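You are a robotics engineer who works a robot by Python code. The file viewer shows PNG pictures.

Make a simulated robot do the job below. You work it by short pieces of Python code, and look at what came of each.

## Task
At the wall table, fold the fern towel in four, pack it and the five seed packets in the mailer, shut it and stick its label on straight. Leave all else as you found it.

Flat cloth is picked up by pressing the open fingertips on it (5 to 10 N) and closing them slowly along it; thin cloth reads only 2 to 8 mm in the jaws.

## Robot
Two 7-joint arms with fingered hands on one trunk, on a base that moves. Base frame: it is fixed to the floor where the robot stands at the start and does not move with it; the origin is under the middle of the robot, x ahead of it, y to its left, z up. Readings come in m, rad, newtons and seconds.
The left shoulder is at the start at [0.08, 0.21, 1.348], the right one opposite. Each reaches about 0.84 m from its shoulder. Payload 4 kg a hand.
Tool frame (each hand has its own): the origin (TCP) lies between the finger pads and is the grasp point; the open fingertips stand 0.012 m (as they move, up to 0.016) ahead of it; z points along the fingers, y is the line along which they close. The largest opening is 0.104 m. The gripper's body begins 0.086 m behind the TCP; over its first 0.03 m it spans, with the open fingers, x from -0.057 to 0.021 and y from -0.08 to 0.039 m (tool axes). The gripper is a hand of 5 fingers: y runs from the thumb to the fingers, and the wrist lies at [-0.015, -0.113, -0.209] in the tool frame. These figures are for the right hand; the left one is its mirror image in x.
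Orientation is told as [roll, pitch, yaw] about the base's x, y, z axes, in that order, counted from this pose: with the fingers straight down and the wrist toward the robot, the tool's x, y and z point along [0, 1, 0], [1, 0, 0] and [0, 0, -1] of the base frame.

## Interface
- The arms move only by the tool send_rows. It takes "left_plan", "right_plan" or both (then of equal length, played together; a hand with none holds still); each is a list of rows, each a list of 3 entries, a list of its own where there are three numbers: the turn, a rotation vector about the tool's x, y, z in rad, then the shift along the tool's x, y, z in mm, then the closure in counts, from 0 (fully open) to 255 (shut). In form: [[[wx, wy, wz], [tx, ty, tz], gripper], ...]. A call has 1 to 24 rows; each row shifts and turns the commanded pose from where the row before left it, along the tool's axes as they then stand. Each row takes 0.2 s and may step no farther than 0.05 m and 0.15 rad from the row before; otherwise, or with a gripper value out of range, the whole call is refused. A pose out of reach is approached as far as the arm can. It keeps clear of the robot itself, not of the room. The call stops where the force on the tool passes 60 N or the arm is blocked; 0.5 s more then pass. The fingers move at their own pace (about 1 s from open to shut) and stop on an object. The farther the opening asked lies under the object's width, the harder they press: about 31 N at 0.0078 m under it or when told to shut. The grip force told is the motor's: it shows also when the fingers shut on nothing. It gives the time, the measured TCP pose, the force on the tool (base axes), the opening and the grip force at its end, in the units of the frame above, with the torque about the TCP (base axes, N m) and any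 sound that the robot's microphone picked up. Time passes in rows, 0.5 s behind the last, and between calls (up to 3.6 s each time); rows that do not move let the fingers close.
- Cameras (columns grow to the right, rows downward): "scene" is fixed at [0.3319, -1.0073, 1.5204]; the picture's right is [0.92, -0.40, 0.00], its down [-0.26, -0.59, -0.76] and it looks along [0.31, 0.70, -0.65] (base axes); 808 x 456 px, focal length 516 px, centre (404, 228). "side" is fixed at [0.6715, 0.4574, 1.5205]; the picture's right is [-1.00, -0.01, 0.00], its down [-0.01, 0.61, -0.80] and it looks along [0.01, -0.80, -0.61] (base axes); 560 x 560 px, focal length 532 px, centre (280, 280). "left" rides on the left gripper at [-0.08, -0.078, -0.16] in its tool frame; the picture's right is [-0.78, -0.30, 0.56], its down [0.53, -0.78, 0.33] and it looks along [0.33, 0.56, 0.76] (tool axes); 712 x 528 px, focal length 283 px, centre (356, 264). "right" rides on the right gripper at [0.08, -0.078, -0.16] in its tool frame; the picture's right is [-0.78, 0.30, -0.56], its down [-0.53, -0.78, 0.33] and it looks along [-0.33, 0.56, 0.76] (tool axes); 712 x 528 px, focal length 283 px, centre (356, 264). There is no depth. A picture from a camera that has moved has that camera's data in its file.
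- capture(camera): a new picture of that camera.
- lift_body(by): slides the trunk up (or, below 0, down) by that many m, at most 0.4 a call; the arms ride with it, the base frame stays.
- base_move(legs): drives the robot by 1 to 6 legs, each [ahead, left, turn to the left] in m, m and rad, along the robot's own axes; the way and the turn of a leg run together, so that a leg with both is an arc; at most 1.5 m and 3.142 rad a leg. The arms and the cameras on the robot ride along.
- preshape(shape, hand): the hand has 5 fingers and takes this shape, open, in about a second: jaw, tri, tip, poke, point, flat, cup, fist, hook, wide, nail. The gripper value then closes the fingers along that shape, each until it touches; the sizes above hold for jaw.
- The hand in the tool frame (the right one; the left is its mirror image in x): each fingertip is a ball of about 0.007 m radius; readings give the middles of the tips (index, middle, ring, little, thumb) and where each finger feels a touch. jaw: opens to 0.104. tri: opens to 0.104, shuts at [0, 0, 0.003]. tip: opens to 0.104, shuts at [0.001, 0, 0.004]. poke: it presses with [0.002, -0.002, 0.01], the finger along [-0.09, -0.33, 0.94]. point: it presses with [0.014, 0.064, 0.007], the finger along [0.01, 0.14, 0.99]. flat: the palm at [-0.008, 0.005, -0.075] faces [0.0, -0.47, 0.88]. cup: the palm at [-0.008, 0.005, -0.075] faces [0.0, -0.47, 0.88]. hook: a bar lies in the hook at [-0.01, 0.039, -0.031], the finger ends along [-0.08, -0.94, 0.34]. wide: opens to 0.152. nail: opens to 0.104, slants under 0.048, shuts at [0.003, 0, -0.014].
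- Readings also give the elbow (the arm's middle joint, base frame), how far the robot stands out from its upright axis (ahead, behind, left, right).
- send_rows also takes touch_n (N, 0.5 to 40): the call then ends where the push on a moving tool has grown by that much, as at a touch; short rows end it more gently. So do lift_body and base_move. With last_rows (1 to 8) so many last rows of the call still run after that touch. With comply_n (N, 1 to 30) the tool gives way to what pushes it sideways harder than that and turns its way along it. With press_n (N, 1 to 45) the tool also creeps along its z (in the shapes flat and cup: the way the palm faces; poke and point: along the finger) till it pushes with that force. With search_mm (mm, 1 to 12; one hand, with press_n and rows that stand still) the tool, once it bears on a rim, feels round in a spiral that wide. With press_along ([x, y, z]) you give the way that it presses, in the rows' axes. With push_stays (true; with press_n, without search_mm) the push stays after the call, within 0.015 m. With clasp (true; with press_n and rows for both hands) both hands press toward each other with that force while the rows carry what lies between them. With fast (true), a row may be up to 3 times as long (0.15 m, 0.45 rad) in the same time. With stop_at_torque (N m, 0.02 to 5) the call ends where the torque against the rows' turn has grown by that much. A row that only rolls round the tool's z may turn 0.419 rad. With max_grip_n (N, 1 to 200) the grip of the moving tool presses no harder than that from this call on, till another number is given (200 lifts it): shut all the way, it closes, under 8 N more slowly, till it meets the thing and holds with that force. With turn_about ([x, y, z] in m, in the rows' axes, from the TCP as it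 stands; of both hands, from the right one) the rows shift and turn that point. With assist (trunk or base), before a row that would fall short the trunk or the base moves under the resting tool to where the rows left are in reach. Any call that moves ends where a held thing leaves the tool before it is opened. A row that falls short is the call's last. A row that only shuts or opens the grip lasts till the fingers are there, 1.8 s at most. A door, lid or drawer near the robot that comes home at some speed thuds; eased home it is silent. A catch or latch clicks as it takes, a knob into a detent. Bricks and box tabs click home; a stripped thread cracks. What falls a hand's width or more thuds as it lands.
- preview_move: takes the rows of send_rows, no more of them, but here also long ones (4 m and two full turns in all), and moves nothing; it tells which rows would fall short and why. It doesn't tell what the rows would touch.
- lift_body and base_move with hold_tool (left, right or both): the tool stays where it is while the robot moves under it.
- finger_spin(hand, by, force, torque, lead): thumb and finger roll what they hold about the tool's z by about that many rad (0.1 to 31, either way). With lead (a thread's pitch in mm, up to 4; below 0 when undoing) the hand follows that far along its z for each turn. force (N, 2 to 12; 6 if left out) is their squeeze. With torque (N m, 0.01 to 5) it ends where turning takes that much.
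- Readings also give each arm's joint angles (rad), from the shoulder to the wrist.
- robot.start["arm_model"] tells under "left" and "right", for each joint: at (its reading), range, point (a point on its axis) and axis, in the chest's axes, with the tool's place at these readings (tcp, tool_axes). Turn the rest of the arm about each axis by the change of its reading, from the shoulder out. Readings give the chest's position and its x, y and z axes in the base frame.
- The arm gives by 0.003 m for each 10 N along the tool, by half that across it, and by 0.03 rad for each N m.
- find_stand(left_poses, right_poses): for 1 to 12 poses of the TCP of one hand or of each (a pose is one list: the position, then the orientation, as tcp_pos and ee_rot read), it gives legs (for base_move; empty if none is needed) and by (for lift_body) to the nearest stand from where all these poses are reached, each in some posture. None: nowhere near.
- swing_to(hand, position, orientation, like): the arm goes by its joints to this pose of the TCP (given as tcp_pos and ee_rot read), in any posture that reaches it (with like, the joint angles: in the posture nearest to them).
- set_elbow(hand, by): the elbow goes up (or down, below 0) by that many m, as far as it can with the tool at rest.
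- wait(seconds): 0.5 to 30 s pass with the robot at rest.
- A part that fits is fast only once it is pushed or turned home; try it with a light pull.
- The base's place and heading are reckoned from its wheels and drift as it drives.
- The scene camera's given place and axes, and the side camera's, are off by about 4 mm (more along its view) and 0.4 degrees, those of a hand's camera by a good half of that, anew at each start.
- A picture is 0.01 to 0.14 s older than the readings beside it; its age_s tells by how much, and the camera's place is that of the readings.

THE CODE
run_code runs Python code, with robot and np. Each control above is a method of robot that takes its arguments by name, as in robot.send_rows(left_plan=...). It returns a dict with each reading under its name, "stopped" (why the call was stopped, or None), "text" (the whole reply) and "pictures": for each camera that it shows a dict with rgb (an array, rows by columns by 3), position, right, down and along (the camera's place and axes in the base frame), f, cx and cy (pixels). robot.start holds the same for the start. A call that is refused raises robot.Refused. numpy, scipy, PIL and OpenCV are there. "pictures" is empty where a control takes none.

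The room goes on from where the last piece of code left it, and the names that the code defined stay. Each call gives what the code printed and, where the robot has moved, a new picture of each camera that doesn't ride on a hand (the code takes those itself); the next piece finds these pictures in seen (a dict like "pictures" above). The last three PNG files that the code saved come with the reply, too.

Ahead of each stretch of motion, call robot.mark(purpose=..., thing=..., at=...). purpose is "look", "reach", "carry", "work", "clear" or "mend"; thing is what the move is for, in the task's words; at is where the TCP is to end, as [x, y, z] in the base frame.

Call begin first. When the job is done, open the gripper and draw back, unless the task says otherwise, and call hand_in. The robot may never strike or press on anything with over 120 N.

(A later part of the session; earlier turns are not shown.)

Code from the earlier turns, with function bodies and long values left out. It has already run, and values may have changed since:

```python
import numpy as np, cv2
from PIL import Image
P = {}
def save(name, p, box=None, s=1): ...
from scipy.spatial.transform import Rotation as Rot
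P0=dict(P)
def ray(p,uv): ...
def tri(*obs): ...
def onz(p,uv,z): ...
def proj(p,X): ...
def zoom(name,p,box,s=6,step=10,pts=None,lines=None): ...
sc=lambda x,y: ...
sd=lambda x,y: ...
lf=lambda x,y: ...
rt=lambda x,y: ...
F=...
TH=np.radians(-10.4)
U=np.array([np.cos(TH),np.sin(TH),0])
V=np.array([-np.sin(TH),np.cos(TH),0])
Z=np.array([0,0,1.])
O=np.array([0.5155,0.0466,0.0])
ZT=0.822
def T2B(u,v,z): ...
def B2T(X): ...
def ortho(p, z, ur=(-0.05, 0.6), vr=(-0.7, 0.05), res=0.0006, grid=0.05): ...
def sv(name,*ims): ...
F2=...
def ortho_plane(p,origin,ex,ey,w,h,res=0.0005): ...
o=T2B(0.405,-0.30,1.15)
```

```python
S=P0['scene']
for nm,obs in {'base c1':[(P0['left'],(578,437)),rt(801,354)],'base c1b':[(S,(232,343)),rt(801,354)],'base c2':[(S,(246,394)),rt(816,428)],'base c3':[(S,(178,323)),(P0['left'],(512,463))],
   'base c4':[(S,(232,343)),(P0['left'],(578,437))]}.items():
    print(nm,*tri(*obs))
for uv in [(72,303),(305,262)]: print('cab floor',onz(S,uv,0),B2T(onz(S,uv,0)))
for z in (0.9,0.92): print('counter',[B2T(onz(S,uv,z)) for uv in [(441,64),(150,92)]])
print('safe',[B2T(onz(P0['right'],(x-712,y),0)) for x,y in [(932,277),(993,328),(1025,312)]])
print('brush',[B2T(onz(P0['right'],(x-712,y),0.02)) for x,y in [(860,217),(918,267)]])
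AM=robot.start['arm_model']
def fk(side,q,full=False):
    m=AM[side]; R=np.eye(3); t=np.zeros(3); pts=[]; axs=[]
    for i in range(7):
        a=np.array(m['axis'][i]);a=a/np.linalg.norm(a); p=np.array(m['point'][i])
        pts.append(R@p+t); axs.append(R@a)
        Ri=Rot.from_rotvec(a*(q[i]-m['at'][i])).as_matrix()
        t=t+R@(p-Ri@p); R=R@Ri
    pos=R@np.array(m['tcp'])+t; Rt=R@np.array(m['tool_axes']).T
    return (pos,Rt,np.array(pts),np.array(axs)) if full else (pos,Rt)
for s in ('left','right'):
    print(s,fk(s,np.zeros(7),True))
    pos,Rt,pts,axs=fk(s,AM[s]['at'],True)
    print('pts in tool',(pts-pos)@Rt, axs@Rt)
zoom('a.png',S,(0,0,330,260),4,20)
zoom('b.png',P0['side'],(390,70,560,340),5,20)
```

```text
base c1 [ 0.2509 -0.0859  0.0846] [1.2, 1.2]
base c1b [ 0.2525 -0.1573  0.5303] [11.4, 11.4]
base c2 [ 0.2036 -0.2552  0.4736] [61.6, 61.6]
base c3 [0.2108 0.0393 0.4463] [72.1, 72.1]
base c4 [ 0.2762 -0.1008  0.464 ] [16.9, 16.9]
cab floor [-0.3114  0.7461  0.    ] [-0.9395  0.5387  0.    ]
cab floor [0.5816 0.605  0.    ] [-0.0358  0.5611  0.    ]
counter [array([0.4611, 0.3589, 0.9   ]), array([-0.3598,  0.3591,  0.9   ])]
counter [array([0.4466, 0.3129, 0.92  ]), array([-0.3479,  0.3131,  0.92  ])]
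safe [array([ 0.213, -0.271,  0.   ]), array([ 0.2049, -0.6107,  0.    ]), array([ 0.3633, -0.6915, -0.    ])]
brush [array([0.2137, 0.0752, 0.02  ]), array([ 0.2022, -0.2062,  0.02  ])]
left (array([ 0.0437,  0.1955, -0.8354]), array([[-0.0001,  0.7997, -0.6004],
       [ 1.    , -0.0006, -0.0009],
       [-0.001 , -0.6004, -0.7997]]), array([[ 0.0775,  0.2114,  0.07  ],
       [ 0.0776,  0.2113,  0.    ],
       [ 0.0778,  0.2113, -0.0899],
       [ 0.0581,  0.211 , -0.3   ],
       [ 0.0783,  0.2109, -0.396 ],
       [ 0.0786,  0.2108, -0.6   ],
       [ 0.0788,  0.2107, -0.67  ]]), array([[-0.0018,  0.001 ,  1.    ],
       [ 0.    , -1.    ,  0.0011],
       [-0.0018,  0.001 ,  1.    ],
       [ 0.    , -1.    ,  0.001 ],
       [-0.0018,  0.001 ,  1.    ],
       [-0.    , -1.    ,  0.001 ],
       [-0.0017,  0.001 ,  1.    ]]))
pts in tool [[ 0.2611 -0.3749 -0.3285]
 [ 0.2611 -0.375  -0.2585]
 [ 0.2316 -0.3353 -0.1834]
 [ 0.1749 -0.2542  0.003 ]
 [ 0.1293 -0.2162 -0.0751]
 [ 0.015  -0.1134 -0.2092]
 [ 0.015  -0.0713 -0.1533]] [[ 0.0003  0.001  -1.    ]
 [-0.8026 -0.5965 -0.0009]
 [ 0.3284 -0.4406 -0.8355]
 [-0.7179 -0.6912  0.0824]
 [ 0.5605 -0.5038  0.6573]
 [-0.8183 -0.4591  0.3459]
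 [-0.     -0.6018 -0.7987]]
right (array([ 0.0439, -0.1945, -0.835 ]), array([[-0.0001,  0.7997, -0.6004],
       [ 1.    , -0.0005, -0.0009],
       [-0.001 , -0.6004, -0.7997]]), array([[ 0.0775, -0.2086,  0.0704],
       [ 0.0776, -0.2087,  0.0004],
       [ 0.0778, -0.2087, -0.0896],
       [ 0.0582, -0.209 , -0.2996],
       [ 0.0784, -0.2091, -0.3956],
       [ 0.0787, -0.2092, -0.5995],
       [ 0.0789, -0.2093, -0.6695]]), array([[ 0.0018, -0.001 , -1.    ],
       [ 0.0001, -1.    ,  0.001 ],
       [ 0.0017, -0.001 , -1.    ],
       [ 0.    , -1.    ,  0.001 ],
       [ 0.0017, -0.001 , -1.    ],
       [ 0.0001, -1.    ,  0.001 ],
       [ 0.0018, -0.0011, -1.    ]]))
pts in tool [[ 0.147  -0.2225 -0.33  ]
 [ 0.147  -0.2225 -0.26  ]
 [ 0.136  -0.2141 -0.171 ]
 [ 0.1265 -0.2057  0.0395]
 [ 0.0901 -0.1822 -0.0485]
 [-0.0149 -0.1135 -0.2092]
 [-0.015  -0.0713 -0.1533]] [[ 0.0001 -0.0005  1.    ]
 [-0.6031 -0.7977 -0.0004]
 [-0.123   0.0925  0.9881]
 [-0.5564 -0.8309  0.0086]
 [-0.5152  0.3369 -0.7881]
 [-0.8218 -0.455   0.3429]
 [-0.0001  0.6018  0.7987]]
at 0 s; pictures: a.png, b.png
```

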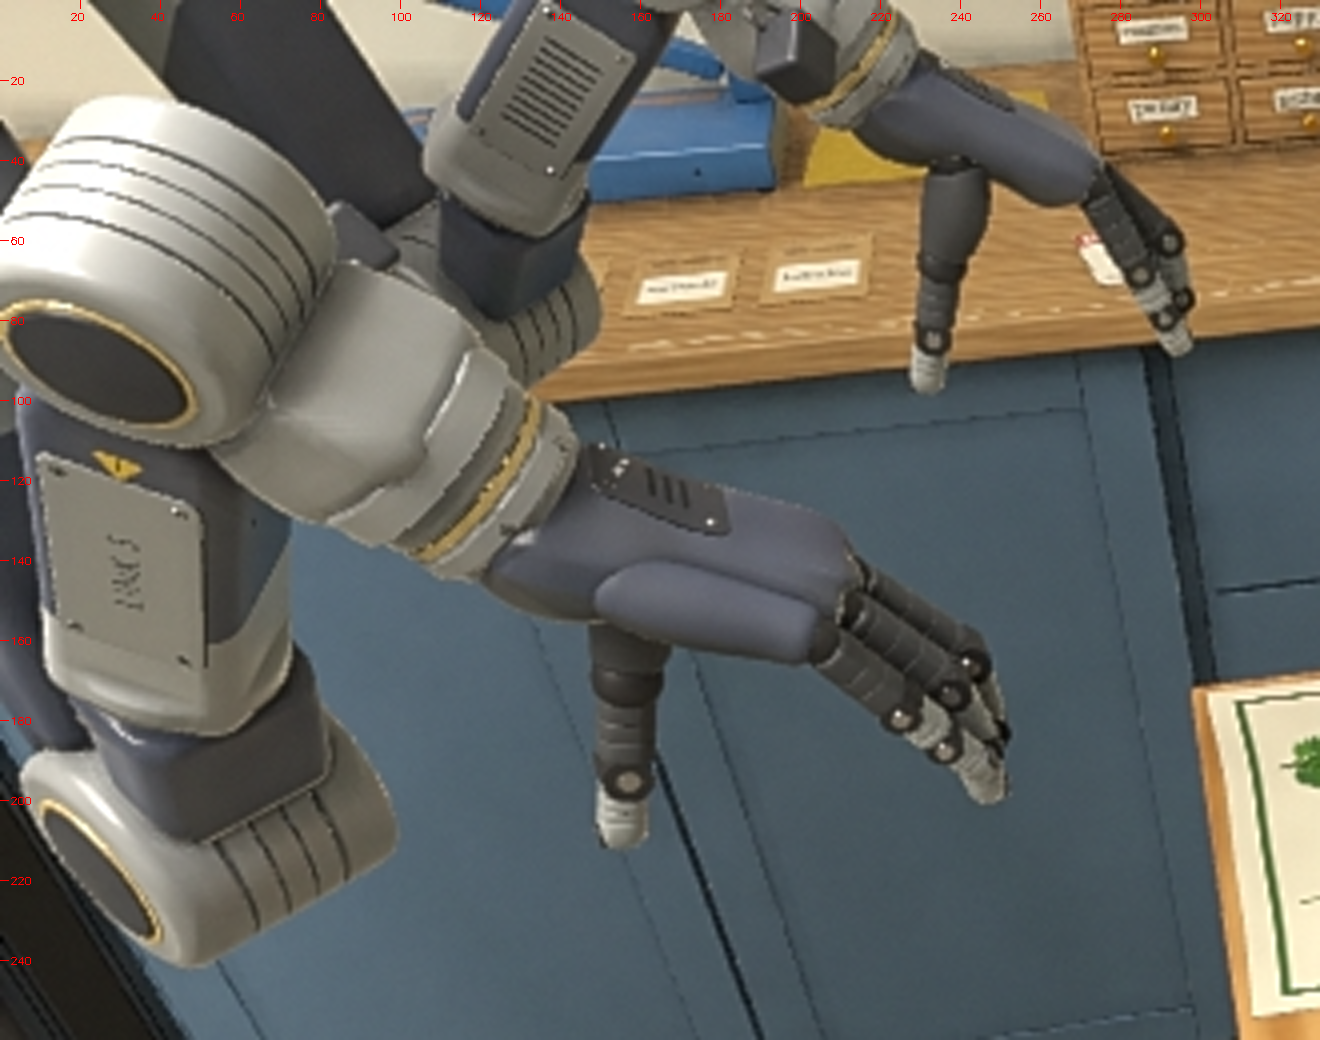

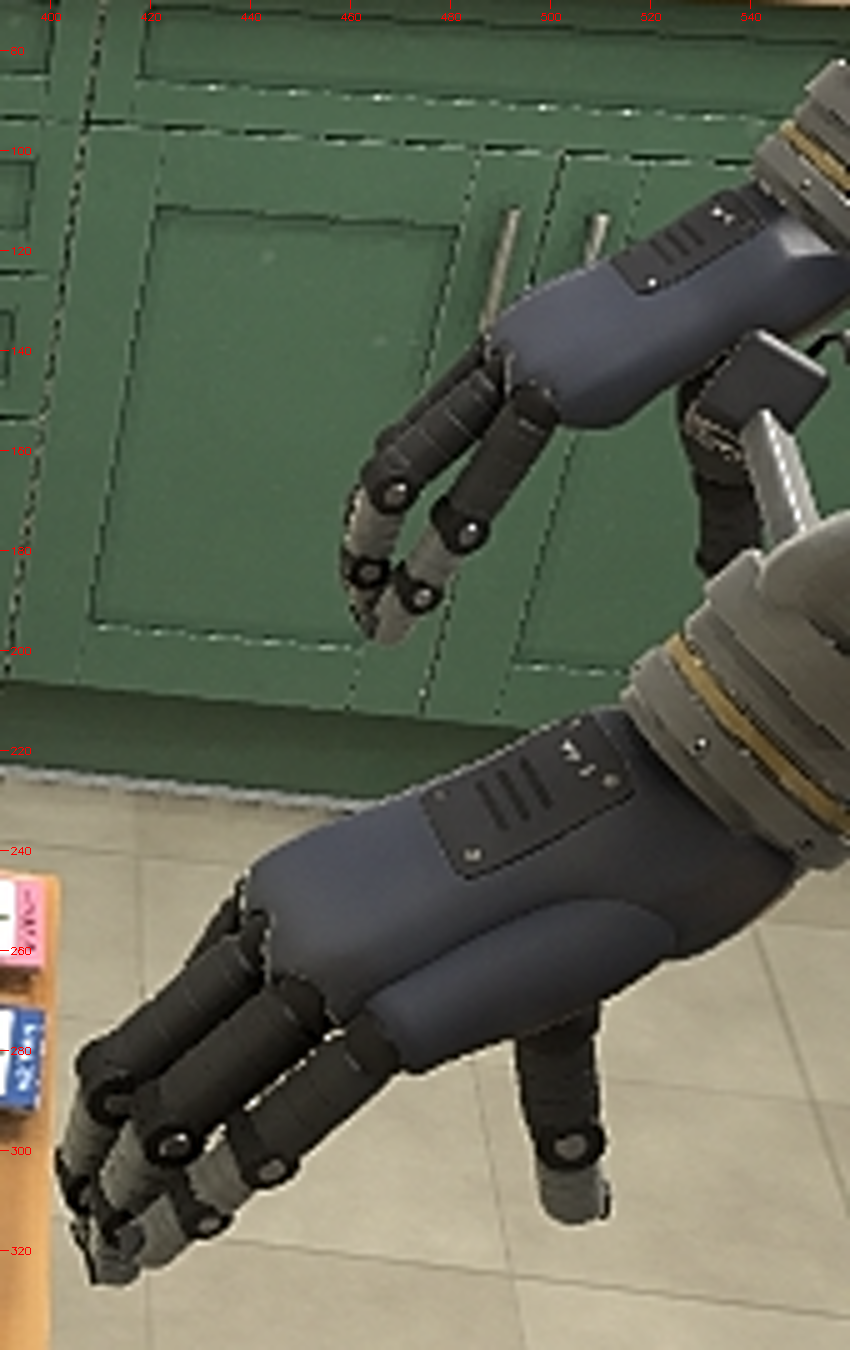

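```python
from scipy.optimize import least_squares
R0=np.array([[0,1,0],[1,0,0],[0,0,-1.]]).T
def rpy2R(r): return Rot.from_euler('xyz',r).as_matrix()@R0
def R2rpy(R): return Rot.from_matrix(R@R0.T).as_euler('xyz')
RT=np.stack([U,V,Z],1)
def RA(ax,deg): return Rot.from_rotvec(np.array(ax,float)/np.linalg.norm(ax)*np.radians(deg)).as_matrix()
def ori(yaw=0,tilt=0,roll=0):
    """base-frame rotation. yaw from the table's u; tilt>0: fingers point ahead (along the hand's heading); roll>0 about heading"""
    return RT@RA([0,0,1],yaw)@RA([0,1,0],-tilt)@RA([1,0,0],roll)@R0
LO=np.array(AM['left']['range'])[:,0]; HI=np.array(AM['left']['range'])[:,1]
def chest_of(ub,vb,hd,z=1.3475):
    return T2B(ub,vb,z), RT@RA([0,0,1],hd)
def ik(side,pos,R,chest,q0,wq=0.02,iters=60):
    c,Rc=chest; pl=Rc.T@(pos-c); Rl=Rc.T@R; q=np.array(q0,float)
    mid=(LO+HI)/2; rng=(HI-LO)/2
    for it in range(iters):
        p,Rt,pts,axs=fk(side,q,True)
        e=np.r_[pl-p,0.3*Rot.from_matrix(Rl@Rt.T).as_rotvec()]
        J=np.vstack([np.cross(axs,p-pts).T,0.3*axs.T])
        Ji=J.T@np.linalg.inv(J@J.T+1e-4*np.eye(6))
        g=-((q-mid)/rng)**5/rng*wq*10
        dq=Ji@e+(np.eye(7)-Ji@J)@g*(it<iters-6)
        n=np.abs(dq).max()
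        if n>0.3: dq*=0.3/n
        q=np.clip(q+dq,LO,HI)
    p,Rt,pts,axs=fk(side,q,True)
    err=np.linalg.norm(pl-p)+0.3*np.linalg.norm(Rot.from_matrix(Rl@Rt.T).as_rotvec())
    return q,err,np.minimum(q-LO,HI-q).min(),(pts@Rc.T+c)
QL=np.array(AM['left']['at']);QR=np.array(AM['right']['at'])
def chain(side,poses,chest,q=None,verbose=True):
    q=(QL if side=='left' else QR) if q is None else q
    out=[]
    for (u,v,z,yaw,tilt,*ro) in poses:
        q,e,m,pts=ik(side,T2B(u,v,z),ori(yaw,tilt,*ro),chest,q)
        out.append((e,m))
        if verbose: print(side,(u,v,z,yaw,tilt,*ro),'err %.4f margin %.2f'%(e,m),np.round(q,2),'elbow',np.round(B2T(pts[3]),2))
    return out
print(rpy2R([0,0,0]), R2rpy(ori(0,0)))
ch=chest_of(-0.22,-0.25,0)
chain('left',[(0.2,-0.04,0.834,0,0),(0.2,-0.04,1.05,0,0),(0.3,-0.1,1.05,-45,0),(0.3,-0.15,1.05,-90,0),(0.3,-0.25,0.834,-90,0)],ch)
chain('right',[(0.2,-0.28,0.834,0,0),(0.2,-0.28,1.05,0,0),(0.1,-0.25,1.05,-45,0),(0.06,-0.15,1.05,-90,0),(0.06,-0.25,0.834,-90,0)],ch)
chain('left',[(0.2,-0.04,0.834,0,0),(0.2,-0.04,1.05,0,0),(0.1,-0.1,1.05,45,0),(0.06,-0.15,1.05,90,0),(0.06,-0.1,0.834,90,0)],ch)
chain('right',[(0.2,-0.28,0.834,0,0),(0.2,-0.28,1.05,0,0),(0.3,-0.25,1.05,45,0),(0.3,-0.15,1.05,90,0),(0.3,-0.1,0.834,90,0)],ch)
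```

```text
[[ 0.  1.  0.]
 [ 1.  0.  0.]
 [ 0.  0. -1.]] [ 0.      0.     -0.1815]
left (0.2, -0.04, 0.834, 0, 0) err 0.0000 margin 0.93 [-0.22 -0.18  0.23  1.64  0.05 -0.82 -0.01] elbow [-0.21 -0.03  1.06]
left (0.2, -0.04, 1.05, 0, 0) err 0.0000 margin 0.36 [-0.2   0.12  0.28  2.17  0.02 -1.64 -0.08] elbow [-0.13 -0.05  1.05]
left (0.3, -0.1, 1.05, -45, 0) err 0.0000 margin 0.32 [ 0.04  0.53  0.05  1.62  0.46 -1.69 -0.71] elbow [-0.01 -0.03  1.08]
left (0.3, -0.15, 1.05, -90, 0) err 0.0000 margin 0.29 [ 0.34  0.84 -0.6   1.24  1.09 -1.71 -1.14] elbow [0.05 0.04 1.13]
left (0.3, -0.25, 0.834, -90, 0) err 0.0000 margin 0.60 [ 0.02  0.73 -0.67  0.63  1.13 -1.11 -1.46] elbow [ 0.05 -0.02  1.11]
right (0.2, -0.28, 0.834, 0, 0) err 0.0000 margin 1.02 [ 0.74  0.01 -1.37  1.49 -0.43 -0.99  0.78] elbow [-0.16 -0.47  1.05]
right (0.2, -0.28, 1.05, 0, 0) err 0.0000 margin 0.23 [ 0.28  0.5  -1.11  1.98 -0.03 -1.78  0.86] elbow [-0.02 -0.51  1.08]
right (0.1, -0.25, 1.05, -45, 0) err 0.0200 margin 0.00 [-1.64  0.46  0.7   1.85 -1.1  -2.01  1.17] elbow [-0.16 -0.34  1.07]
right (0.06, -0.15, 1.05, -90, 0) err 0.0000 margin 0.10 [-1.77  1.4   1.66  1.21 -1.99 -1.77  2.09] elbow [-0.22 -0.17  1.3 ]
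right (0.06, -0.25, 0.834, -90, 0) err 0.0000 margin 0.14 [-1.73  1.03  2.02  1.15 -1.81 -1.3   2.18] elbow [-0.2 -0.2  1.2]
left (0.2, -0.04, 0.834, 0, 0) err 0.0000 margin 0.93 [-0.22 -0.18  0.23  1.64  0.05 -0.82 -0.01] elbow [-0.21 -0.03  1.06]
left (0.2, -0.04, 1.05, 0, 0) err 0.0000 margin 0.36 [-0.2   0.12  0.28  2.17  0.02 -1.64 -0.08] elbow [-0.13 -0.05  1.05]
left (0.1, -0.1, 1.05, 45, 0) err 0.0436 margin 0.00 [-0.67  0.02 -0.05  2.26 -0.76 -2.01  1.04] elbow [-0.15 -0.03  1.05]
left (0.06, -0.15, 1.05, 90, 0) err 0.0231 margin 0.00 [-1.87  1.16  1.66  1.94 -1.81 -1.6   1.5 ] elbow [-0.24 -0.3   1.23]
left (0.06, -0.1, 0.834, 90, 0) err 0.0000 margin 0.22 [-1.65  1.09  2.35  1.56 -1.8  -0.85  1.8 ] elbow [-0.18 -0.31  1.22]
right (0.2, -0.28, 0.834, 0, 0) err 0.0000 margin 1.02 [ 0.74  0.01 -1.37  1.49 -0.43 -0.99  0.78] elbow [-0.16 -0.47  1.05]
right (0.2, -0.28, 1.05, 0, 0) err 0.0000 margin 0.23 [ 0.28  0.5  -1.11  1.98 -0.03 -1.78  0.86] elbow [-0.02 -0.51  1.08]
right (0.3, -0.25, 1.05, 45, 0) err 0.0000 margin 0.75 [ 0.39  0.87 -1.1   1.55  0.77 -1.26  0.06] elbow [ 0.06 -0.56  1.15]
right (0.3, -0.15, 1.05, 90, 0) err 0.0000 margin 0.78 [ 0.05  1.12 -1.09  1.01  1.39 -1.23 -0.81] elbow [ 0.12 -0.49  1.21]
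right (0.3, -0.1, 0.834, 90, 0) err 0.0471 margin 0.00 [-0.5   1.05 -0.77  0.03  1.57 -0.86 -1.56] elbow [ 0.09 -0.35  1.19]
at 0 s; pictures: none, as the robot has not moved
```

```python
import itertools,time
L1=[(0.2,-0.035,0.834,0,0),(0.02,-0.035,1.02,0,0),(0.19,-0.035,0.84,0,-20)]
R1=[(0.2,-0.28,0.834,0,0),(0.02,-0.28,1.02,0,0),(0.19,-0.28,0.84,0,-20)]
L2=[(0.1,-0.1,0.9,35,0),(0.04,-0.158,0.834,72,0),(0.04,-0.158,0.97,72,0),(0.12,-0.25,1.03,27,0)]
R2=[(0.2,-0.25,0.9,55,0),(0.18,-0.158,0.834,108,0),(0.18,-0.158,0.97,108,0),(0.22,-0.35,1.03,63,0)]
L3=[(0.3,-0.42,1.05,-18,0),(0.3,-0.42,0.87,-18,0)]
R3=[(0.3,-0.56,1.05,18,0),(0.3,-0.56,0.87,18,0)]
res=[]
t0=time.time()
for ub,vb,hd in itertools.product([-0.2,-0.28],[-0.35,-0.45,-0.55],[10,25,40]):
    ch=chest_of(ub,vb,hd,1.37)
    a=chain('left',L1+L2+L3,ch,verbose=False); b=chain('right',R1+R2+R3,ch,verbose=False)
    f=lambda o:' '.join('%.2f'%(m if e<0.002 else -e) for e,m in o)
    print(ub,vb,hd,'| L',f(a),'| R',f(b))
print(time.time()-t0)
```

```text
-0.2 -0.35 10 | L 1.12 0.20 0.76 0.63 0.57 0.45 0.48 0.14 0.05 | R 0.66 0.50 0.26 0.43 -0.13 -0.03 -0.01 -0.35 0.57
-0.2 -0.35 25 | L 1.19 0.29 0.81 0.76 0.46 0.06 0.23 0.76 0.55 | R 0.75 0.45 0.67 0.83 1.00 0.71 0.36 0.36 0.90
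-0.2 -0.35 40 | L 1.00 0.45 0.78 0.87 0.48 0.10 0.32 0.75 -0.05 | R 0.62 0.36 0.74 0.69 0.80 0.43 0.32 0.23 0.87
-0.2 -0.45 10 | L 1.02 0.26 0.75 0.66 0.70 0.40 0.32 0.62 1.11 | R 0.33 0.38 0.10 0.26 -0.25 -0.10 0.12 -0.15 0.06
-0.2 -0.45 25 | L 1.06 0.33 0.83 0.79 0.76 0.38 0.40 0.73 0.83 | R 0.40 0.41 0.11 0.31 -0.22 -0.12 0.07 -0.20 0.79
-0.2 -0.45 40 | L 0.78 0.40 0.52 0.96 0.71 0.32 0.43 0.83 0.47 | R 0.67 0.42 0.18 0.87 1.00 0.86 0.42 0.37 0.83
-0.2 -0.55 10 | L 0.93 0.13 0.80 0.81 0.76 0.42 0.31 0.59 1.15 | R -0.01 0.21 -0.13 0.09 -0.36 -0.24 0.13 -0.01 0.10
-0.2 -0.55 25 | L 0.73 0.27 0.52 0.93 0.94 0.57 0.48 0.69 0.95 | R 0.73 -0.02 0.72 1.07 -0.04 0.62 0.65 0.47 0.96
-0.2 -0.55 40 | L 0.33 0.40 -0.24 1.02 0.91 0.51 0.53 0.80 0.61 | R 0.62 -0.03 0.67 1.02 0.51 0.75 0.53 0.37 0.84
-0.28 -0.35 10 | L 1.15 0.34 0.83 0.82 0.45 0.07 0.29 0.80 0.39 | R 0.93 0.15 0.77 1.07 0.29 0.83 0.74 0.70 0.84
-0.28 -0.35 25 | L 0.91 0.49 0.65 0.85 0.47 0.12 0.38 0.54 -0.03 | R 0.97 0.44 0.73 0.82 0.75 0.90 0.56 0.44 0.70
-0.28 -0.35 40 | L 0.55 0.55 -0.05 0.87 0.53 0.20 0.46 -0.22 -0.29 | R 0.96 0.30 0.72 0.87 0.84 0.55 0.31 0.36 0.85
-0.28 -0.45 10 | L 0.97 0.35 0.78 0.85 0.70 0.32 0.42 0.73 0.71 | R 0.74 0.09 0.60 1.00 -0.20 0.34 0.75 0.64 1.15
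-0.28 -0.45 25 | L 0.70 0.43 0.38 0.97 0.67 0.30 0.45 0.83 0.17 | R 0.83 0.03 0.74 1.05 0.21 0.82 0.61 0.53 0.95
-0.28 -0.45 40 | L 0.18 0.52 -0.07 0.97 0.69 0.34 0.52 0.37 -0.29 | R 0.84 -0.01 0.69 1.01 0.71 0.71 0.47 0.44 0.92
-0.28 -0.55 10 | L 0.62 0.28 0.35 0.99 0.93 0.53 0.52 0.69 0.84 | R -0.08 0.18 -0.26 0.53 -0.49 -0.42 0.81 0.61 1.10
-0.28 -0.55 25 | L 0.21 0.41 -0.15 1.02 0.87 0.48 0.53 0.82 0.41 | R 0.53 0.07 0.41 0.91 -0.37 0.04 0.73 0.54 1.13
-0.28 -0.55 40 | L -0.36 0.53 -0.38 1.06 0.87 0.50 0.59 0.53 -0.32 | R 0.78 0.02 0.75 1.06 -0.08 0.72 0.58 0.49 1.05
16.463488578796387
at 0 s; pictures: none, as the robot has not moved
```

```python
ST=robot.start
def show(r,keys=('tcp_pos','ee_rot','contact_force','gripper_width','grip_force','joint angles')):
    print('t',r.get('t'),'stopped',r.get('stopped'))
    for s in ('left','right'):
        p=B2T(r[s+'_tcp_pos']); 
        print(s,'T',np.round(p,4),'rot',r[s+'_ee_rot'],'F',r[s+'_contact_force'],'w',r[s+'_gripper_width'],'g',r[s+'_grip_force'],'q',r[s+'_joint angles'])
    known=set(ST.keys())
    for k,v in r.items():
        if k not in known: print('  ',k,v)
def leg_to(ub,vb,hd):
    x,y,h=ST['robot x, y, heading']; tgt=T2B(ub,vb,0); dh=TH+np.radians(hd)-h
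    d=np.array([[np.cos(h),np.sin(h)],[-np.sin(h),np.cos(h)]])@(tgt[:2]-[x,y])
    if abs(dh)>1e-4:
        Vm=np.array([[np.sin(dh),-(1-np.cos(dh))],[1-np.cos(dh),np.sin(dh)]])/dh
        d=np.linalg.solve(Vm,d)
    return [float(d[0]),float(d[1]),float(dh)]
pv=robot.preview_move(left_plan=[[[0,0,0.3],[100,0,0],0]])
print(pv)
leg=leg_to(-0.25,-0.38,25); print(leg)
robot.mark(purpose='reach',thing='fern towel',at=[float(x) for x in T2B(0.185,-0.232,1.087)])
r=robot.base_move(legs=[leg]); print(r['text']); ST=r
for c in ('left','right'): P[c]=robot.capture(camera=c)['pictures'][c]
sv('a.png',P['left']['rgb'],P['right']['rgb'])
```

```text
{'stopped': None, 'text': 'every row is in reach\nleft fingertips at the last pose, as now bent (base frame): [[0.51, 0.026, 1.087], [0.516, 0.042, 1.086], [0.522, 0.058, 1.09], [0.523, 0.073, 1.109], [0.4, 0.067, 1.088]]', 'every row is in reach': '', 'left fingertips at the last pose, as now bent (base frame)': [[0.51, 0.026, 1.087], [0.516, 0.042, 1.086], [0.522, 0.058, 1.09], [0.523, 0.073, 1.109], [0.4, 0.067, 1.088]], 'pictures': {}}
[0.1605953468383128, -0.30569024960305613, 0.25681807079117214]
t: 2.9
left_tcp_pos: [0.6508, -0.2237, 1.0888]
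left_ee_rot: [0.001, 0.003, 0.248]
left_contact_force: [0.2, -0.1, -0.6]
left_torque: [-0.01, 0.0, 0.0]
left_gripper_width: 0.1037
left_grip_force: 0.0
left_shape: jaw
left_fingertips: [[-0.0067, 0.0581, 0.0034], [0.0107, 0.0581, 0.0037], [0.0277, 0.0594, 0.0], [0.0429, 0.0568, -0.0182], [-0.0004, -0.0589, 0.0021]]
left_joint angles: [-0.639, 0.583, -0.152, 1.714, -0.368, -1.796, 0.613]
left_elbow: [0.3574, -0.1151, 1.0864]
right_tcp_pos: [0.5774, -0.5582, 1.088]
right_ee_rot: [0.0, 0.001, 0.247]
right_contact_force: [-0.5, 0.0, 0.8]
right_torque: [-0.01, -0.02, 0.0]
right_gripper_width: 0.1036
right_grip_force: 0.1
right_shape: jaw
right_fingertips: [[0.0061, 0.0581, 0.0028], [-0.011, 0.0594, 0.0049], [-0.0289, 0.059, 0.0002], [-0.0425, 0.0569, -0.0188], [-0.0006, -0.0599, 0.0024]]
right_joint angles: [0.923, 0.157, 0.058, 2.323, 0.578, -2.014, -0.606]
right_elbow: [0.3459, -0.4848, 1.0499]
trunk travel left (down, up): [-0.723, 0.117]
robot x, y, heading: [0.1946, -0.2874, 0.248]
stands out: [0.533, 0.27, 0.298, 0.423]
chest position: [0.1969, -0.2868, 1.3467]
chest axes: [[0.9693, 0.2459, -0.002], [-0.2459, 0.9693, 0.0014], [0.0022, -0.0009, 1.0]]
at 3 s; pictures: scene, side, a.png
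```

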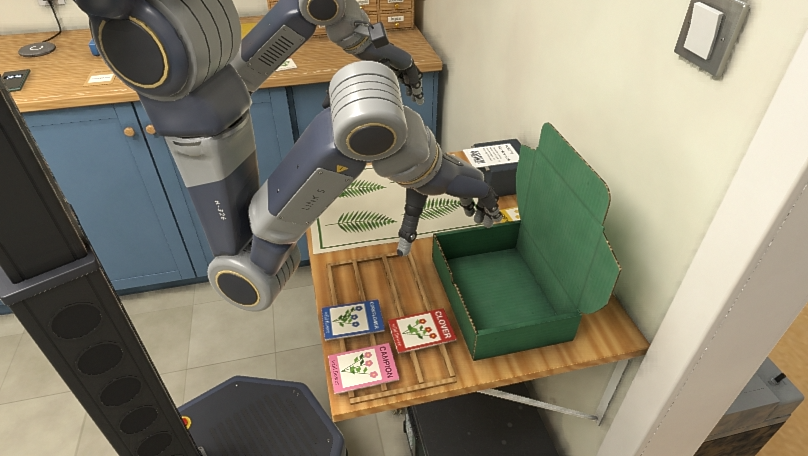

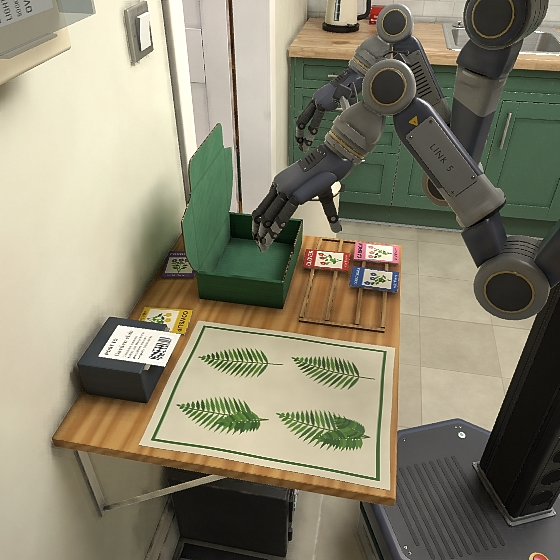

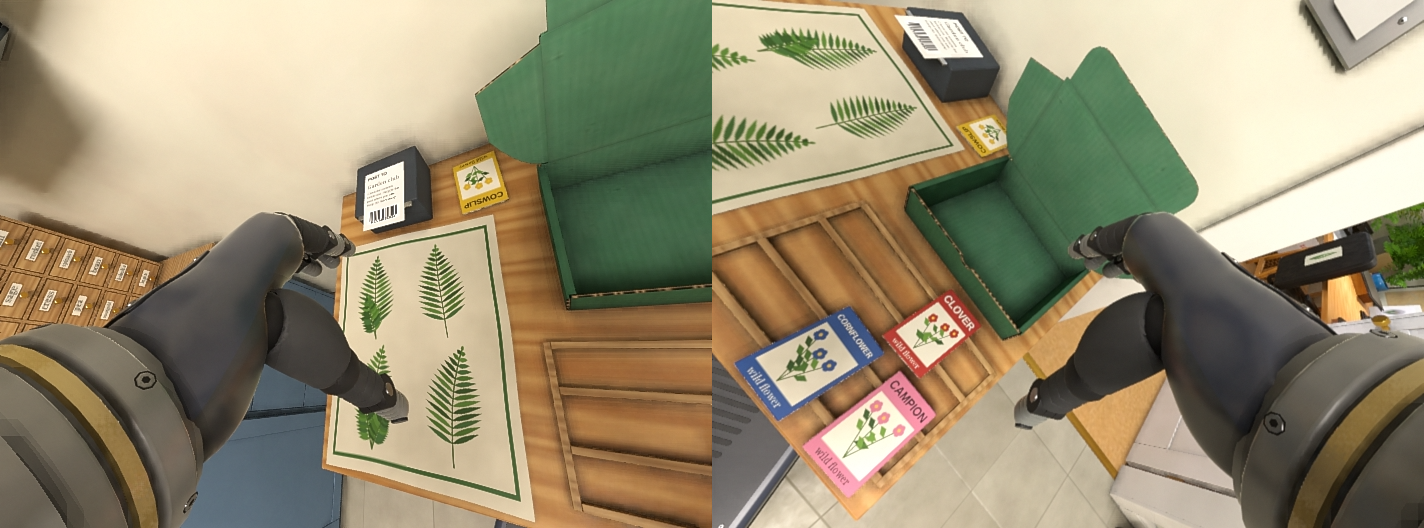

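```python
P1={c:P[c] for c in ('left','right')}
sv('a.png',ortho(P['left'],ZT+0.001))
sv('b.png',ortho(P['right'],ZT+0.001))
```

```text
at 3 s; pictures: a.png, b.png
```

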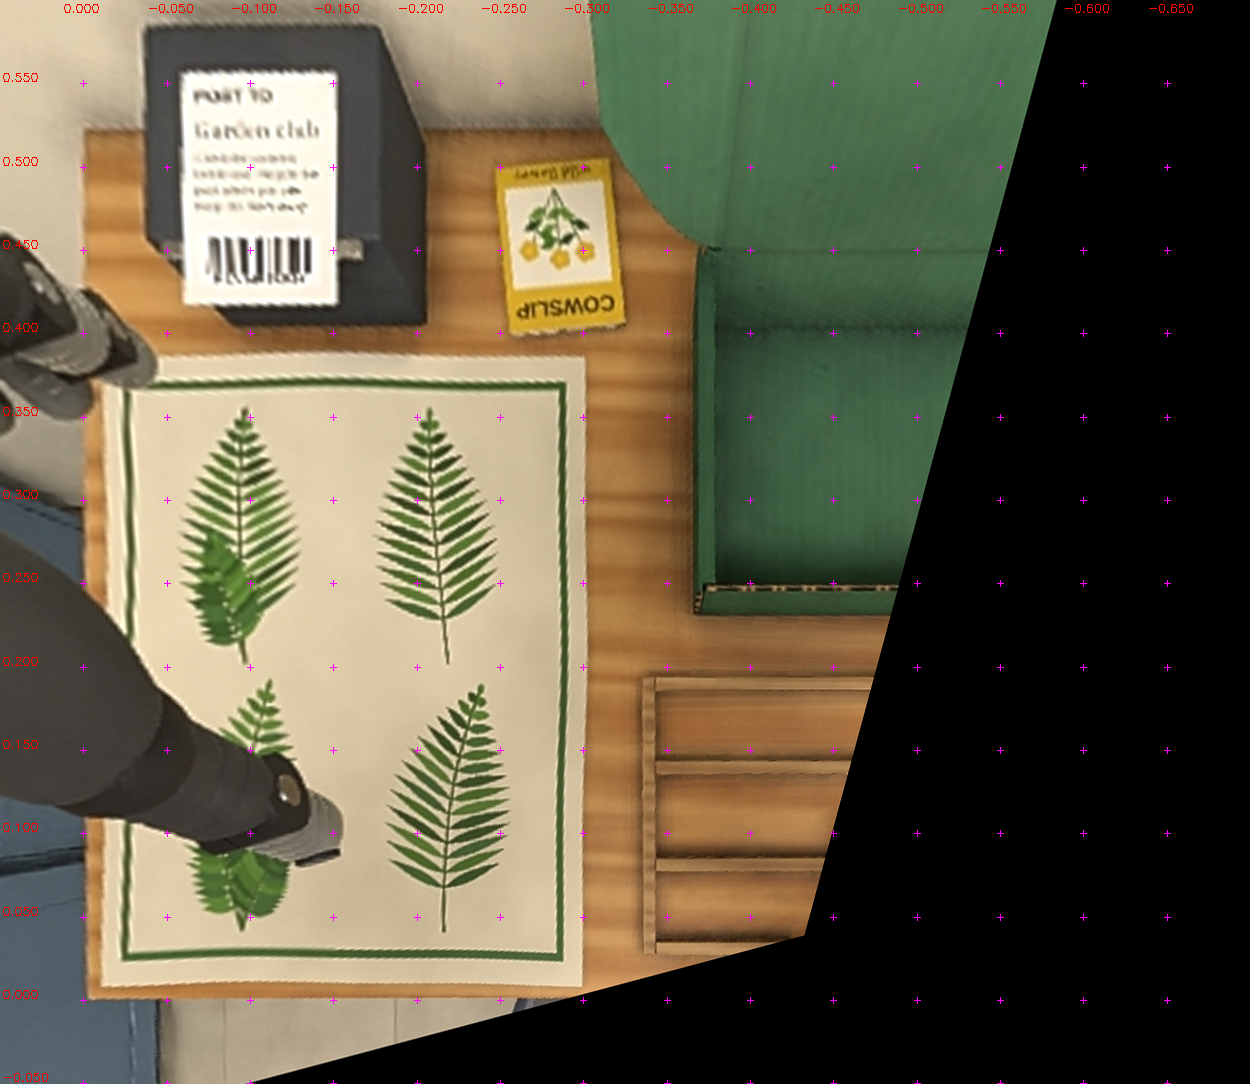

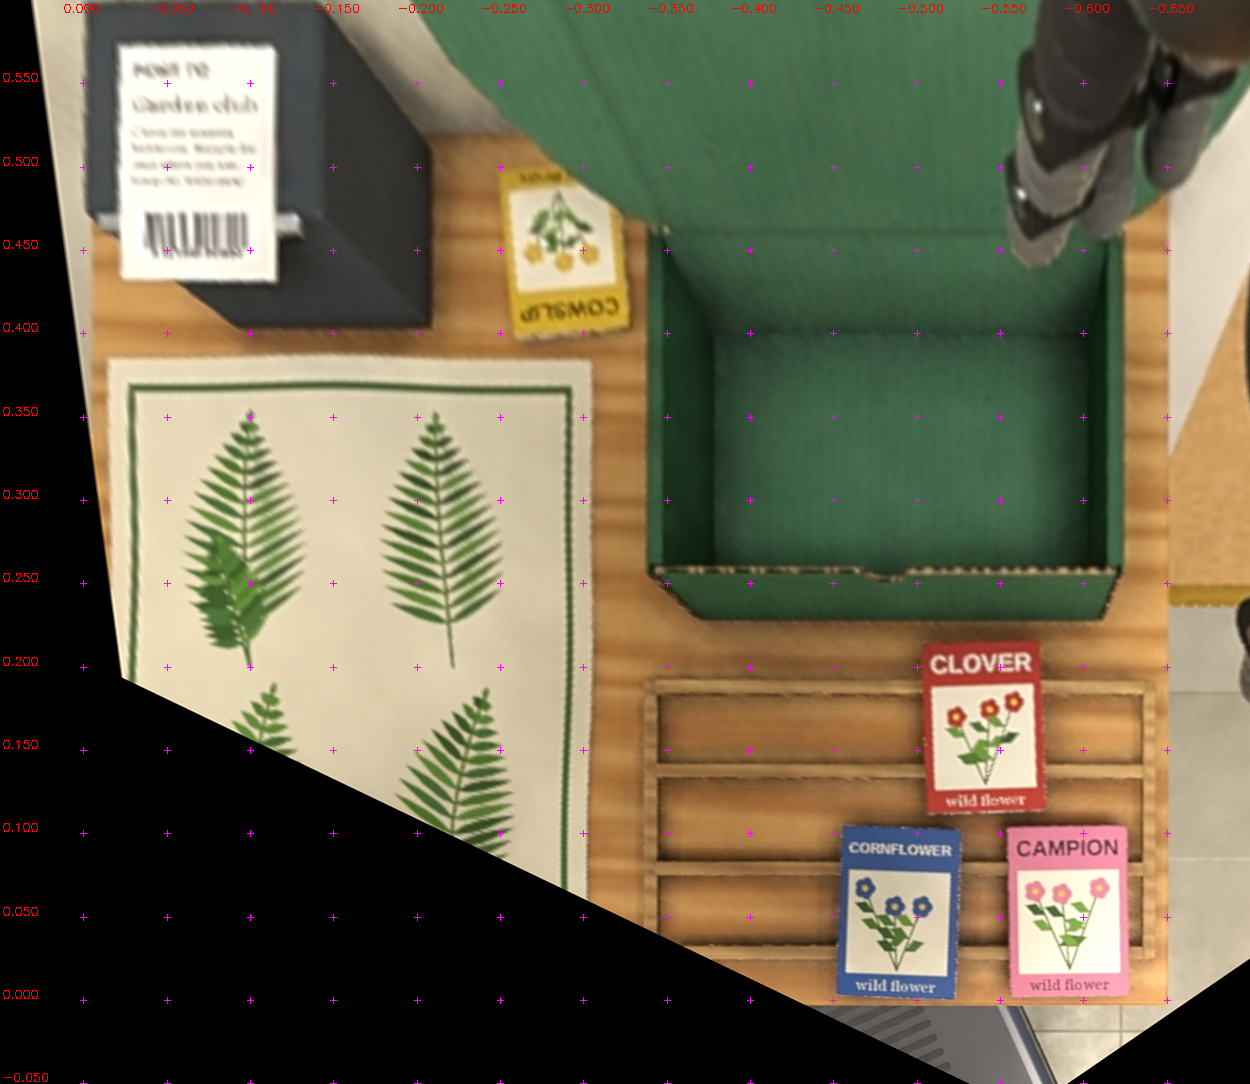

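```python
from scipy.interpolate import CubicSpline, PchipInterpolator
GR={'left':0,'right':0}
def cur(s): return np.array(ST[s+'_tcp_pos']), rpy2R(ST[s+'_ee_rot'])
def W(u,v,z,yaw=0,tilt=0,roll=0,g=None): return (T2B(u,v,z),ori(yaw,tilt,roll),g)
def cnt(w): return int(round(255*(1-w/0.104)))
def sample(way,vmax=0.04,wmax=0.125,ease=True,n=None,start=None,lin=False):
    """way: {side:[(pos,R,g),...]} equal length -> {side:[(pos,R,g)...]} incl. the start"""
    K={}
    for s,ws in way.items():
        p,R=(start or {}).get(s) or cur(s); L=[(p,R,GR[s])]
        for w in ws: L.append((np.array(w[0]),w[1],L[-1][2] if w[2] is None else w[2]))
        K[s]=L
    m=len(next(iter(K.values())))
    d=[max(max(np.linalg.norm(L[i+1][0]-L[i][0])/vmax,Rot.from_matrix(L[i][1].T@L[i+1][1]).magnitude()/wmax,abs(L[i+1][2]-L[i][2])/60,0.3) for L in K.values()) for i in range(m-1)]
    ts=np.r_[0,np.cumsum(d)]
    N=n or int(np.ceil(ts[-1]*(1.15 if ease else 1)+(1 if ease else 0)))
    while True:
        w=np.ones(N)
        if ease and N>=4: w[0]=0.5; w[-1]=0.35; w[-2]=0.75
        tt=np.r_[0,np.cumsum(w)]/w.sum()*ts[-1]; out={}; ok=True
        for s,L in K.items():
            Pp=np.array([B2T(x[0]) for x in L]); Rm=L[len(L)//2][1]
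            rv=np.array([Rot.from_matrix(Rm.T@x[1]).as_rotvec() for x in L])
            f=(lambda Y:np.array([np.interp(tt,ts,y) for y in Y.T]).T) if (lin or m==2) else (lambda Y:PchipInterpolator(ts,Y)(tt))
            pp=f(Pp); rr=f(rv); gg=np.interp(tt,ts,[x[2] for x in L])
            out[s]=[(T2B(*a),Rm@Rot.from_rotvec(b).as_matrix(),int(round(c))) for a,b,c in zip(pp,rr,gg)]
            for a,b in zip(out[s][:-1],out[s][1:]):
                if np.linalg.norm(a[0]-b[0])>0.049 or Rot.from_matrix(a[1].T@b[1]).magnitude()>0.148: ok=False
        if ok: return out
        N+=1
def torows(seq):
    return [[[float(x) for x in Rot.from_matrix(a[1].T@b[1]).as_rotvec()],[float(x) for x in a[1].T@(b[0]-a[0])*1000],int(b[2])] for a,b in zip(seq[:-1],seq[1:])]
def prev(seqs):
    kw={}
    for s,q in seqs.items():
        k=int(np.ceil((len(q)-1)/24)); qq=q[::k]+([q[-1]] if (len(q)-1)%k else [])
        kw[s+'_plan']=torows(qq)
    t=robot.preview_move(**kw)['text']; t='\n'.join(l for l in t.split('\n') if 'fingertips at' not in l); print('preview',len(q)-1,'rows:',t); return t
def send(rows,quiet=False,**kw):
    global ST
    n=len(next(iter(rows.values()))); k=int(np.ceil(n/24)); sz=int(np.ceil(n/k))
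    for i in range(0,n,sz):
        r=robot.send_rows(**{s+'_plan':q[i:i+sz] for s,q in rows.items()},**kw); ST={**ST,**r}
        for s,q in rows.items(): GR[s]=q[i:i+sz][-1][2]
        if r['stopped']: break
    if not quiet: show(r)
    return r
def run(seqs,**kw): return send({s:torows(q) for s,q in seqs.items()},**kw)
def mark(purpose,thing,at): robot.mark(purpose=purpose,thing=thing,at=[round(float(x),4) for x in at])
def still(g,n=1): return [[[0,0,0],[0,0,0],int(g)] for _ in range(n)]
def cap(*cs):
    for c in cs: P[c]=robot.capture(camera=c)['pictures'][c]
def hands(name='h.png'):
    cap('left','right'); sv(name,P['left']['rgb'],P['right']['rgb'])
g0=cnt(0.06)
way={'left':[W(0.1965,-0.06,0.93,3,g=g0),W(0.1965,-0.036,0.852,0)],
     'right':[W(0.19,-0.33,0.98,6,g=g0),W(0.1965,-0.278,0.852,0)]}
sq=sample(way); t=prev(sq)
if t.startswith('every row'):
    mark('reach','fern towel',sq['right'][-1][0]); r=run(sq); print(r['left_fingertips'],r['right_fingertips']); hands()
```

```text
preview 13 rows: every row is in reach
t 6.5 stopped None
left T [ 0.1937 -0.0359  0.8521] rot [0.002, 0.001, -0.182] F [0.2, 0.2, 0.2] w 0.0605 g 0.0 q [-0.089, 0.323, 0.052, 1.203, 0.272, -0.934, -0.494]
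right T [ 0.1973 -0.2744  0.8523] rot [-0.002, 0.002, -0.174] F [0.6, -0.6, 0.2] w 0.0592 g 0.0 q [0.068, 0.113, -0.66, 1.459, -0.503, -1.227, 1.119]
[[-0.0068, 0.0366, 0.0046], [0.0109, 0.0372, 0.0043], [0.0258, 0.0381, 0.0008], [0.042, 0.0358, -0.0109], [0.0004, -0.038, 0.0026]] [[0.0066, 0.037, 0.0038], [-0.0111, 0.0364, 0.0052], [-0.0273, 0.0384, 0.0004], [-0.0408, 0.0363, -0.0107], [0.0, -0.0378, 0.0034]]
at 7 s; pictures: scene, side, h.png
```

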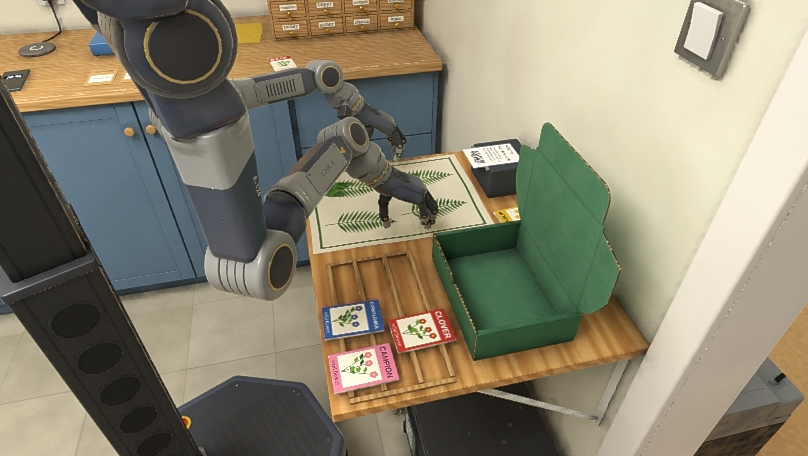

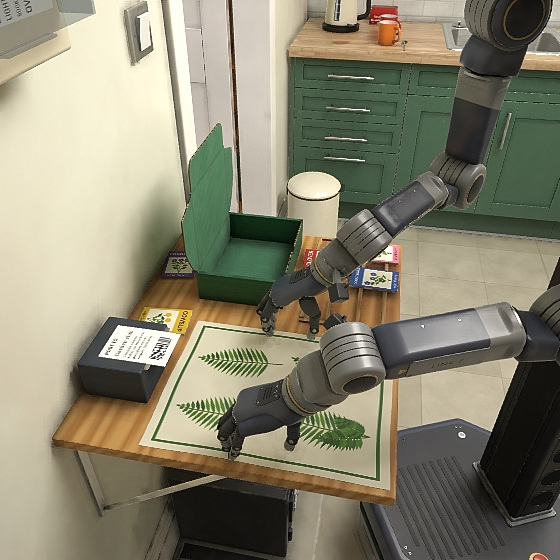

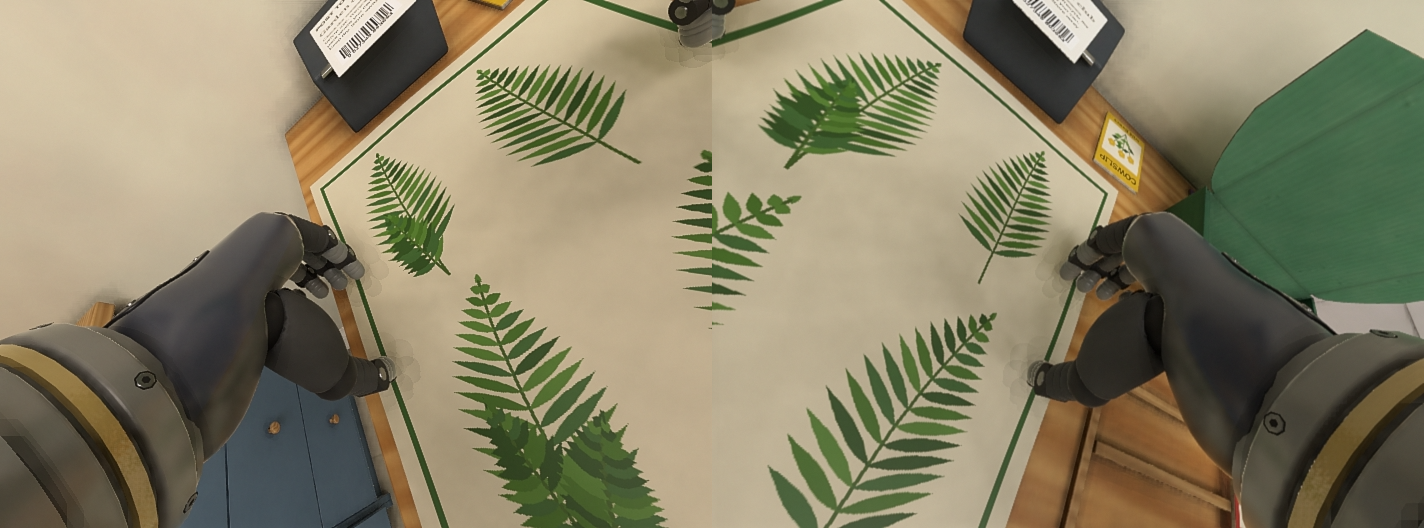

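```python
way={'left':[W(0.1965,-0.036,0.840,0,1)],'right':[W(0.1965,-0.278,0.840,0,1)]}
sq=sample(way,n=2)
mark('reach','fern towel',T2B(0.1965,-0.278,0.835))
rows={s:torows(q)+still(g0,3) for s,q in sq.items()}
r=send(rows,press_n=7); print(r['text'])
```

```text
t 7.7 stopped None
left T [ 0.198  -0.0359  0.8324] rot [0.002, -0.019, -0.181] F [0.3, 0.4, 8.2] w 0.0605 g 0.1 q [-0.087, 0.328, 0.052, 1.115, 0.302, -0.84, -0.531]
right T [ 0.1971 -0.278   0.8321] rot [0.002, -0.014, -0.188] F [-0.1, 0.1, 8.2] w 0.0591 g 0.0 q [0.065, 0.101, -0.658, 1.396, -0.545, -1.162, 1.18]
t: 7.7
left_tcp_pos: [0.7038, -0.0245, 0.8324]
left_ee_rot: [0.002, -0.019, -0.181]
left_contact_force: [0.3, 0.4, 8.2]
left_mean force: [-0.01, -0.32, 3.17]
left_torque: [0.05, 0.25, 0.03]
left_gripper_width: 0.0605
left_grip_force: 0.1
left_shape: jaw
left_fingertips: [[-0.0068, 0.0366, 0.0046], [0.0109, 0.0372, 0.0043], [0.0258, 0.0381, 0.0008], [0.042, 0.0358, -0.0109], [0.0004, -0.038, 0.0026]]
left_joint angles: [-0.087, 0.328, 0.052, 1.115, 0.302, -0.84, -0.531]
left_elbow: [0.2988, -0.0531, 1.0535]
right_tcp_pos: [0.6592, -0.2624, 0.8321]
right_ee_rot: [0.002, -0.014, -0.188]
right_contact_force: [-0.1, 0.1, 8.2]
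right_mean force: [0.23, 0.02, 4.95]
right_torque: [0.08, 0.28, -0.01]
right_gripper_width: 0.0591
right_grip_force: 0.0
right_shape: jaw
right_fingertips: [[0.0066, 0.037, 0.0038], [-0.0111, 0.0364, 0.0052], [-0.0273, 0.0384, 0.0004], [-0.0408, 0.0363, -0.0107], [0.0, -0.0378, 0.0034]]
right_joint angles: [0.065, 0.101, -0.658, 1.396, -0.545, -1.162, 1.18]
right_elbow: [0.3404, -0.4802, 1.0481]
left joints allow a turn about the tool's z of: [1.222, -2.094]
right joints allow a turn about the tool's z of: [2.094, -3.84]
trunk travel left (down, up): [-0.723, 0.117]
robot x, y, heading: [0.1945, -0.2874, 0.248]
stands out: [0.63, 0.27, 0.28, 0.289]
chest position: [0.1952, -0.2859, 1.3484]
chest axes: [[0.9693, 0.2459, -0.0003], [-0.2459, 0.9693, 0.0002], [0.0003, -0.0001, 1.0]]
at 8 s; pictures: scene, side
```

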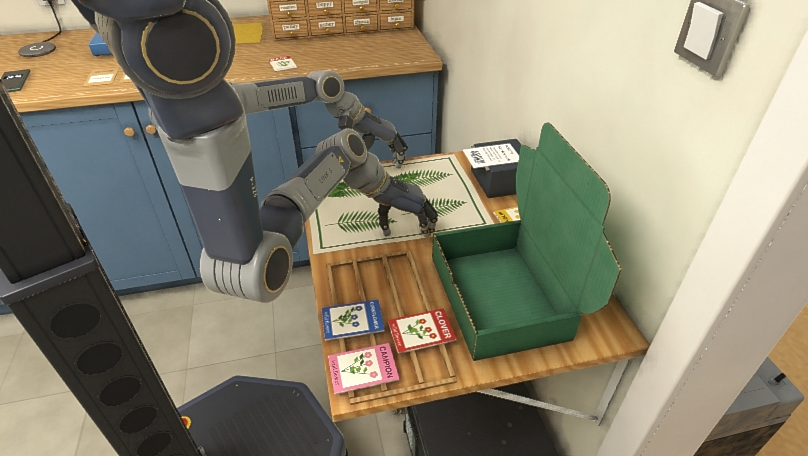

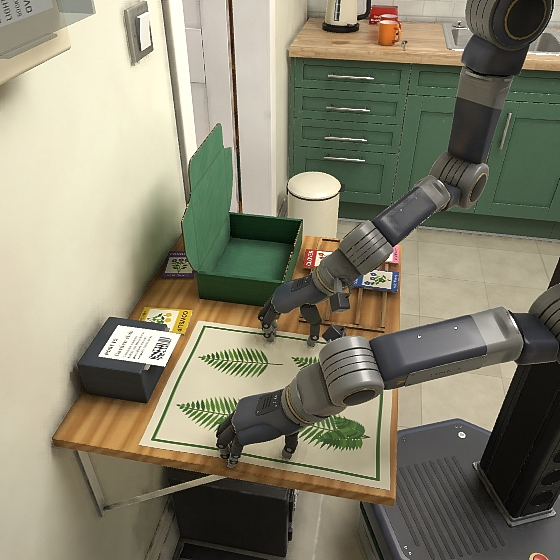

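```python
ZT=0.820
def closing(g0,g1=255,step=14):
    n=int(np.ceil((g1-g0)/step)); return [[[0,0,0],[0,0,0],int(round(g))] for g in np.linspace(g0,g1,n+1)[1:]]
rows={s:[[[0.013,0,0],[0,0,0],g0]]+still(g0,1)+closing(g0)+still(255,2) for s in ('left','right')}
mark('work','fern towel',cur('right')[0])
r=send(rows,press_n=7); print(r['left_torque'],r['right_torque'],r['left_fingertips'],r['right_fingertips']); hands()
zoom('a.png',robot.capture(camera='side')['pictures']['side'],(120,280,420,510),4,0)
```

```text
t 9.3 stopped stopped in row 4 (right hand): the held thing left the tool; the commanded pose is now the measured one
left T [ 0.1991 -0.036   0.8308] rot [0.002, -0.015, -0.18] F [0.4, 0.2, 1.2] w 0.0246 g 7.7 q [-0.089, 0.328, 0.051, 1.117, 0.293, -0.843, -0.52]
right T [ 0.2001 -0.2766  0.833 ] rot [0.008, -0.01, -0.189] F [0.9, 0.3, 4.0] w 0.0511 g 0.0 q [0.068, 0.101, -0.654, 1.403, -0.534, -1.162, 1.169]
[-0.03, 0.0, -0.01] [-0.02, 0.09, -0.03] [[-0.0057, 0.0165, 0.0024], [0.0112, 0.0182, 0.0029], [0.0265, 0.0158, -0.0005], [0.043, 0.0182, -0.0129], [-0.001, -0.0115, 0.001]] [[0.0055, 0.0354, 0.0047], [-0.0108, 0.0332, 0.0041], [-0.0271, 0.0328, -0.0001], [-0.0426, 0.0341, -0.0138], [0.0006, -0.0331, 0.0033]]
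at 10 s; pictures: scene, side, h.png, a.png
```

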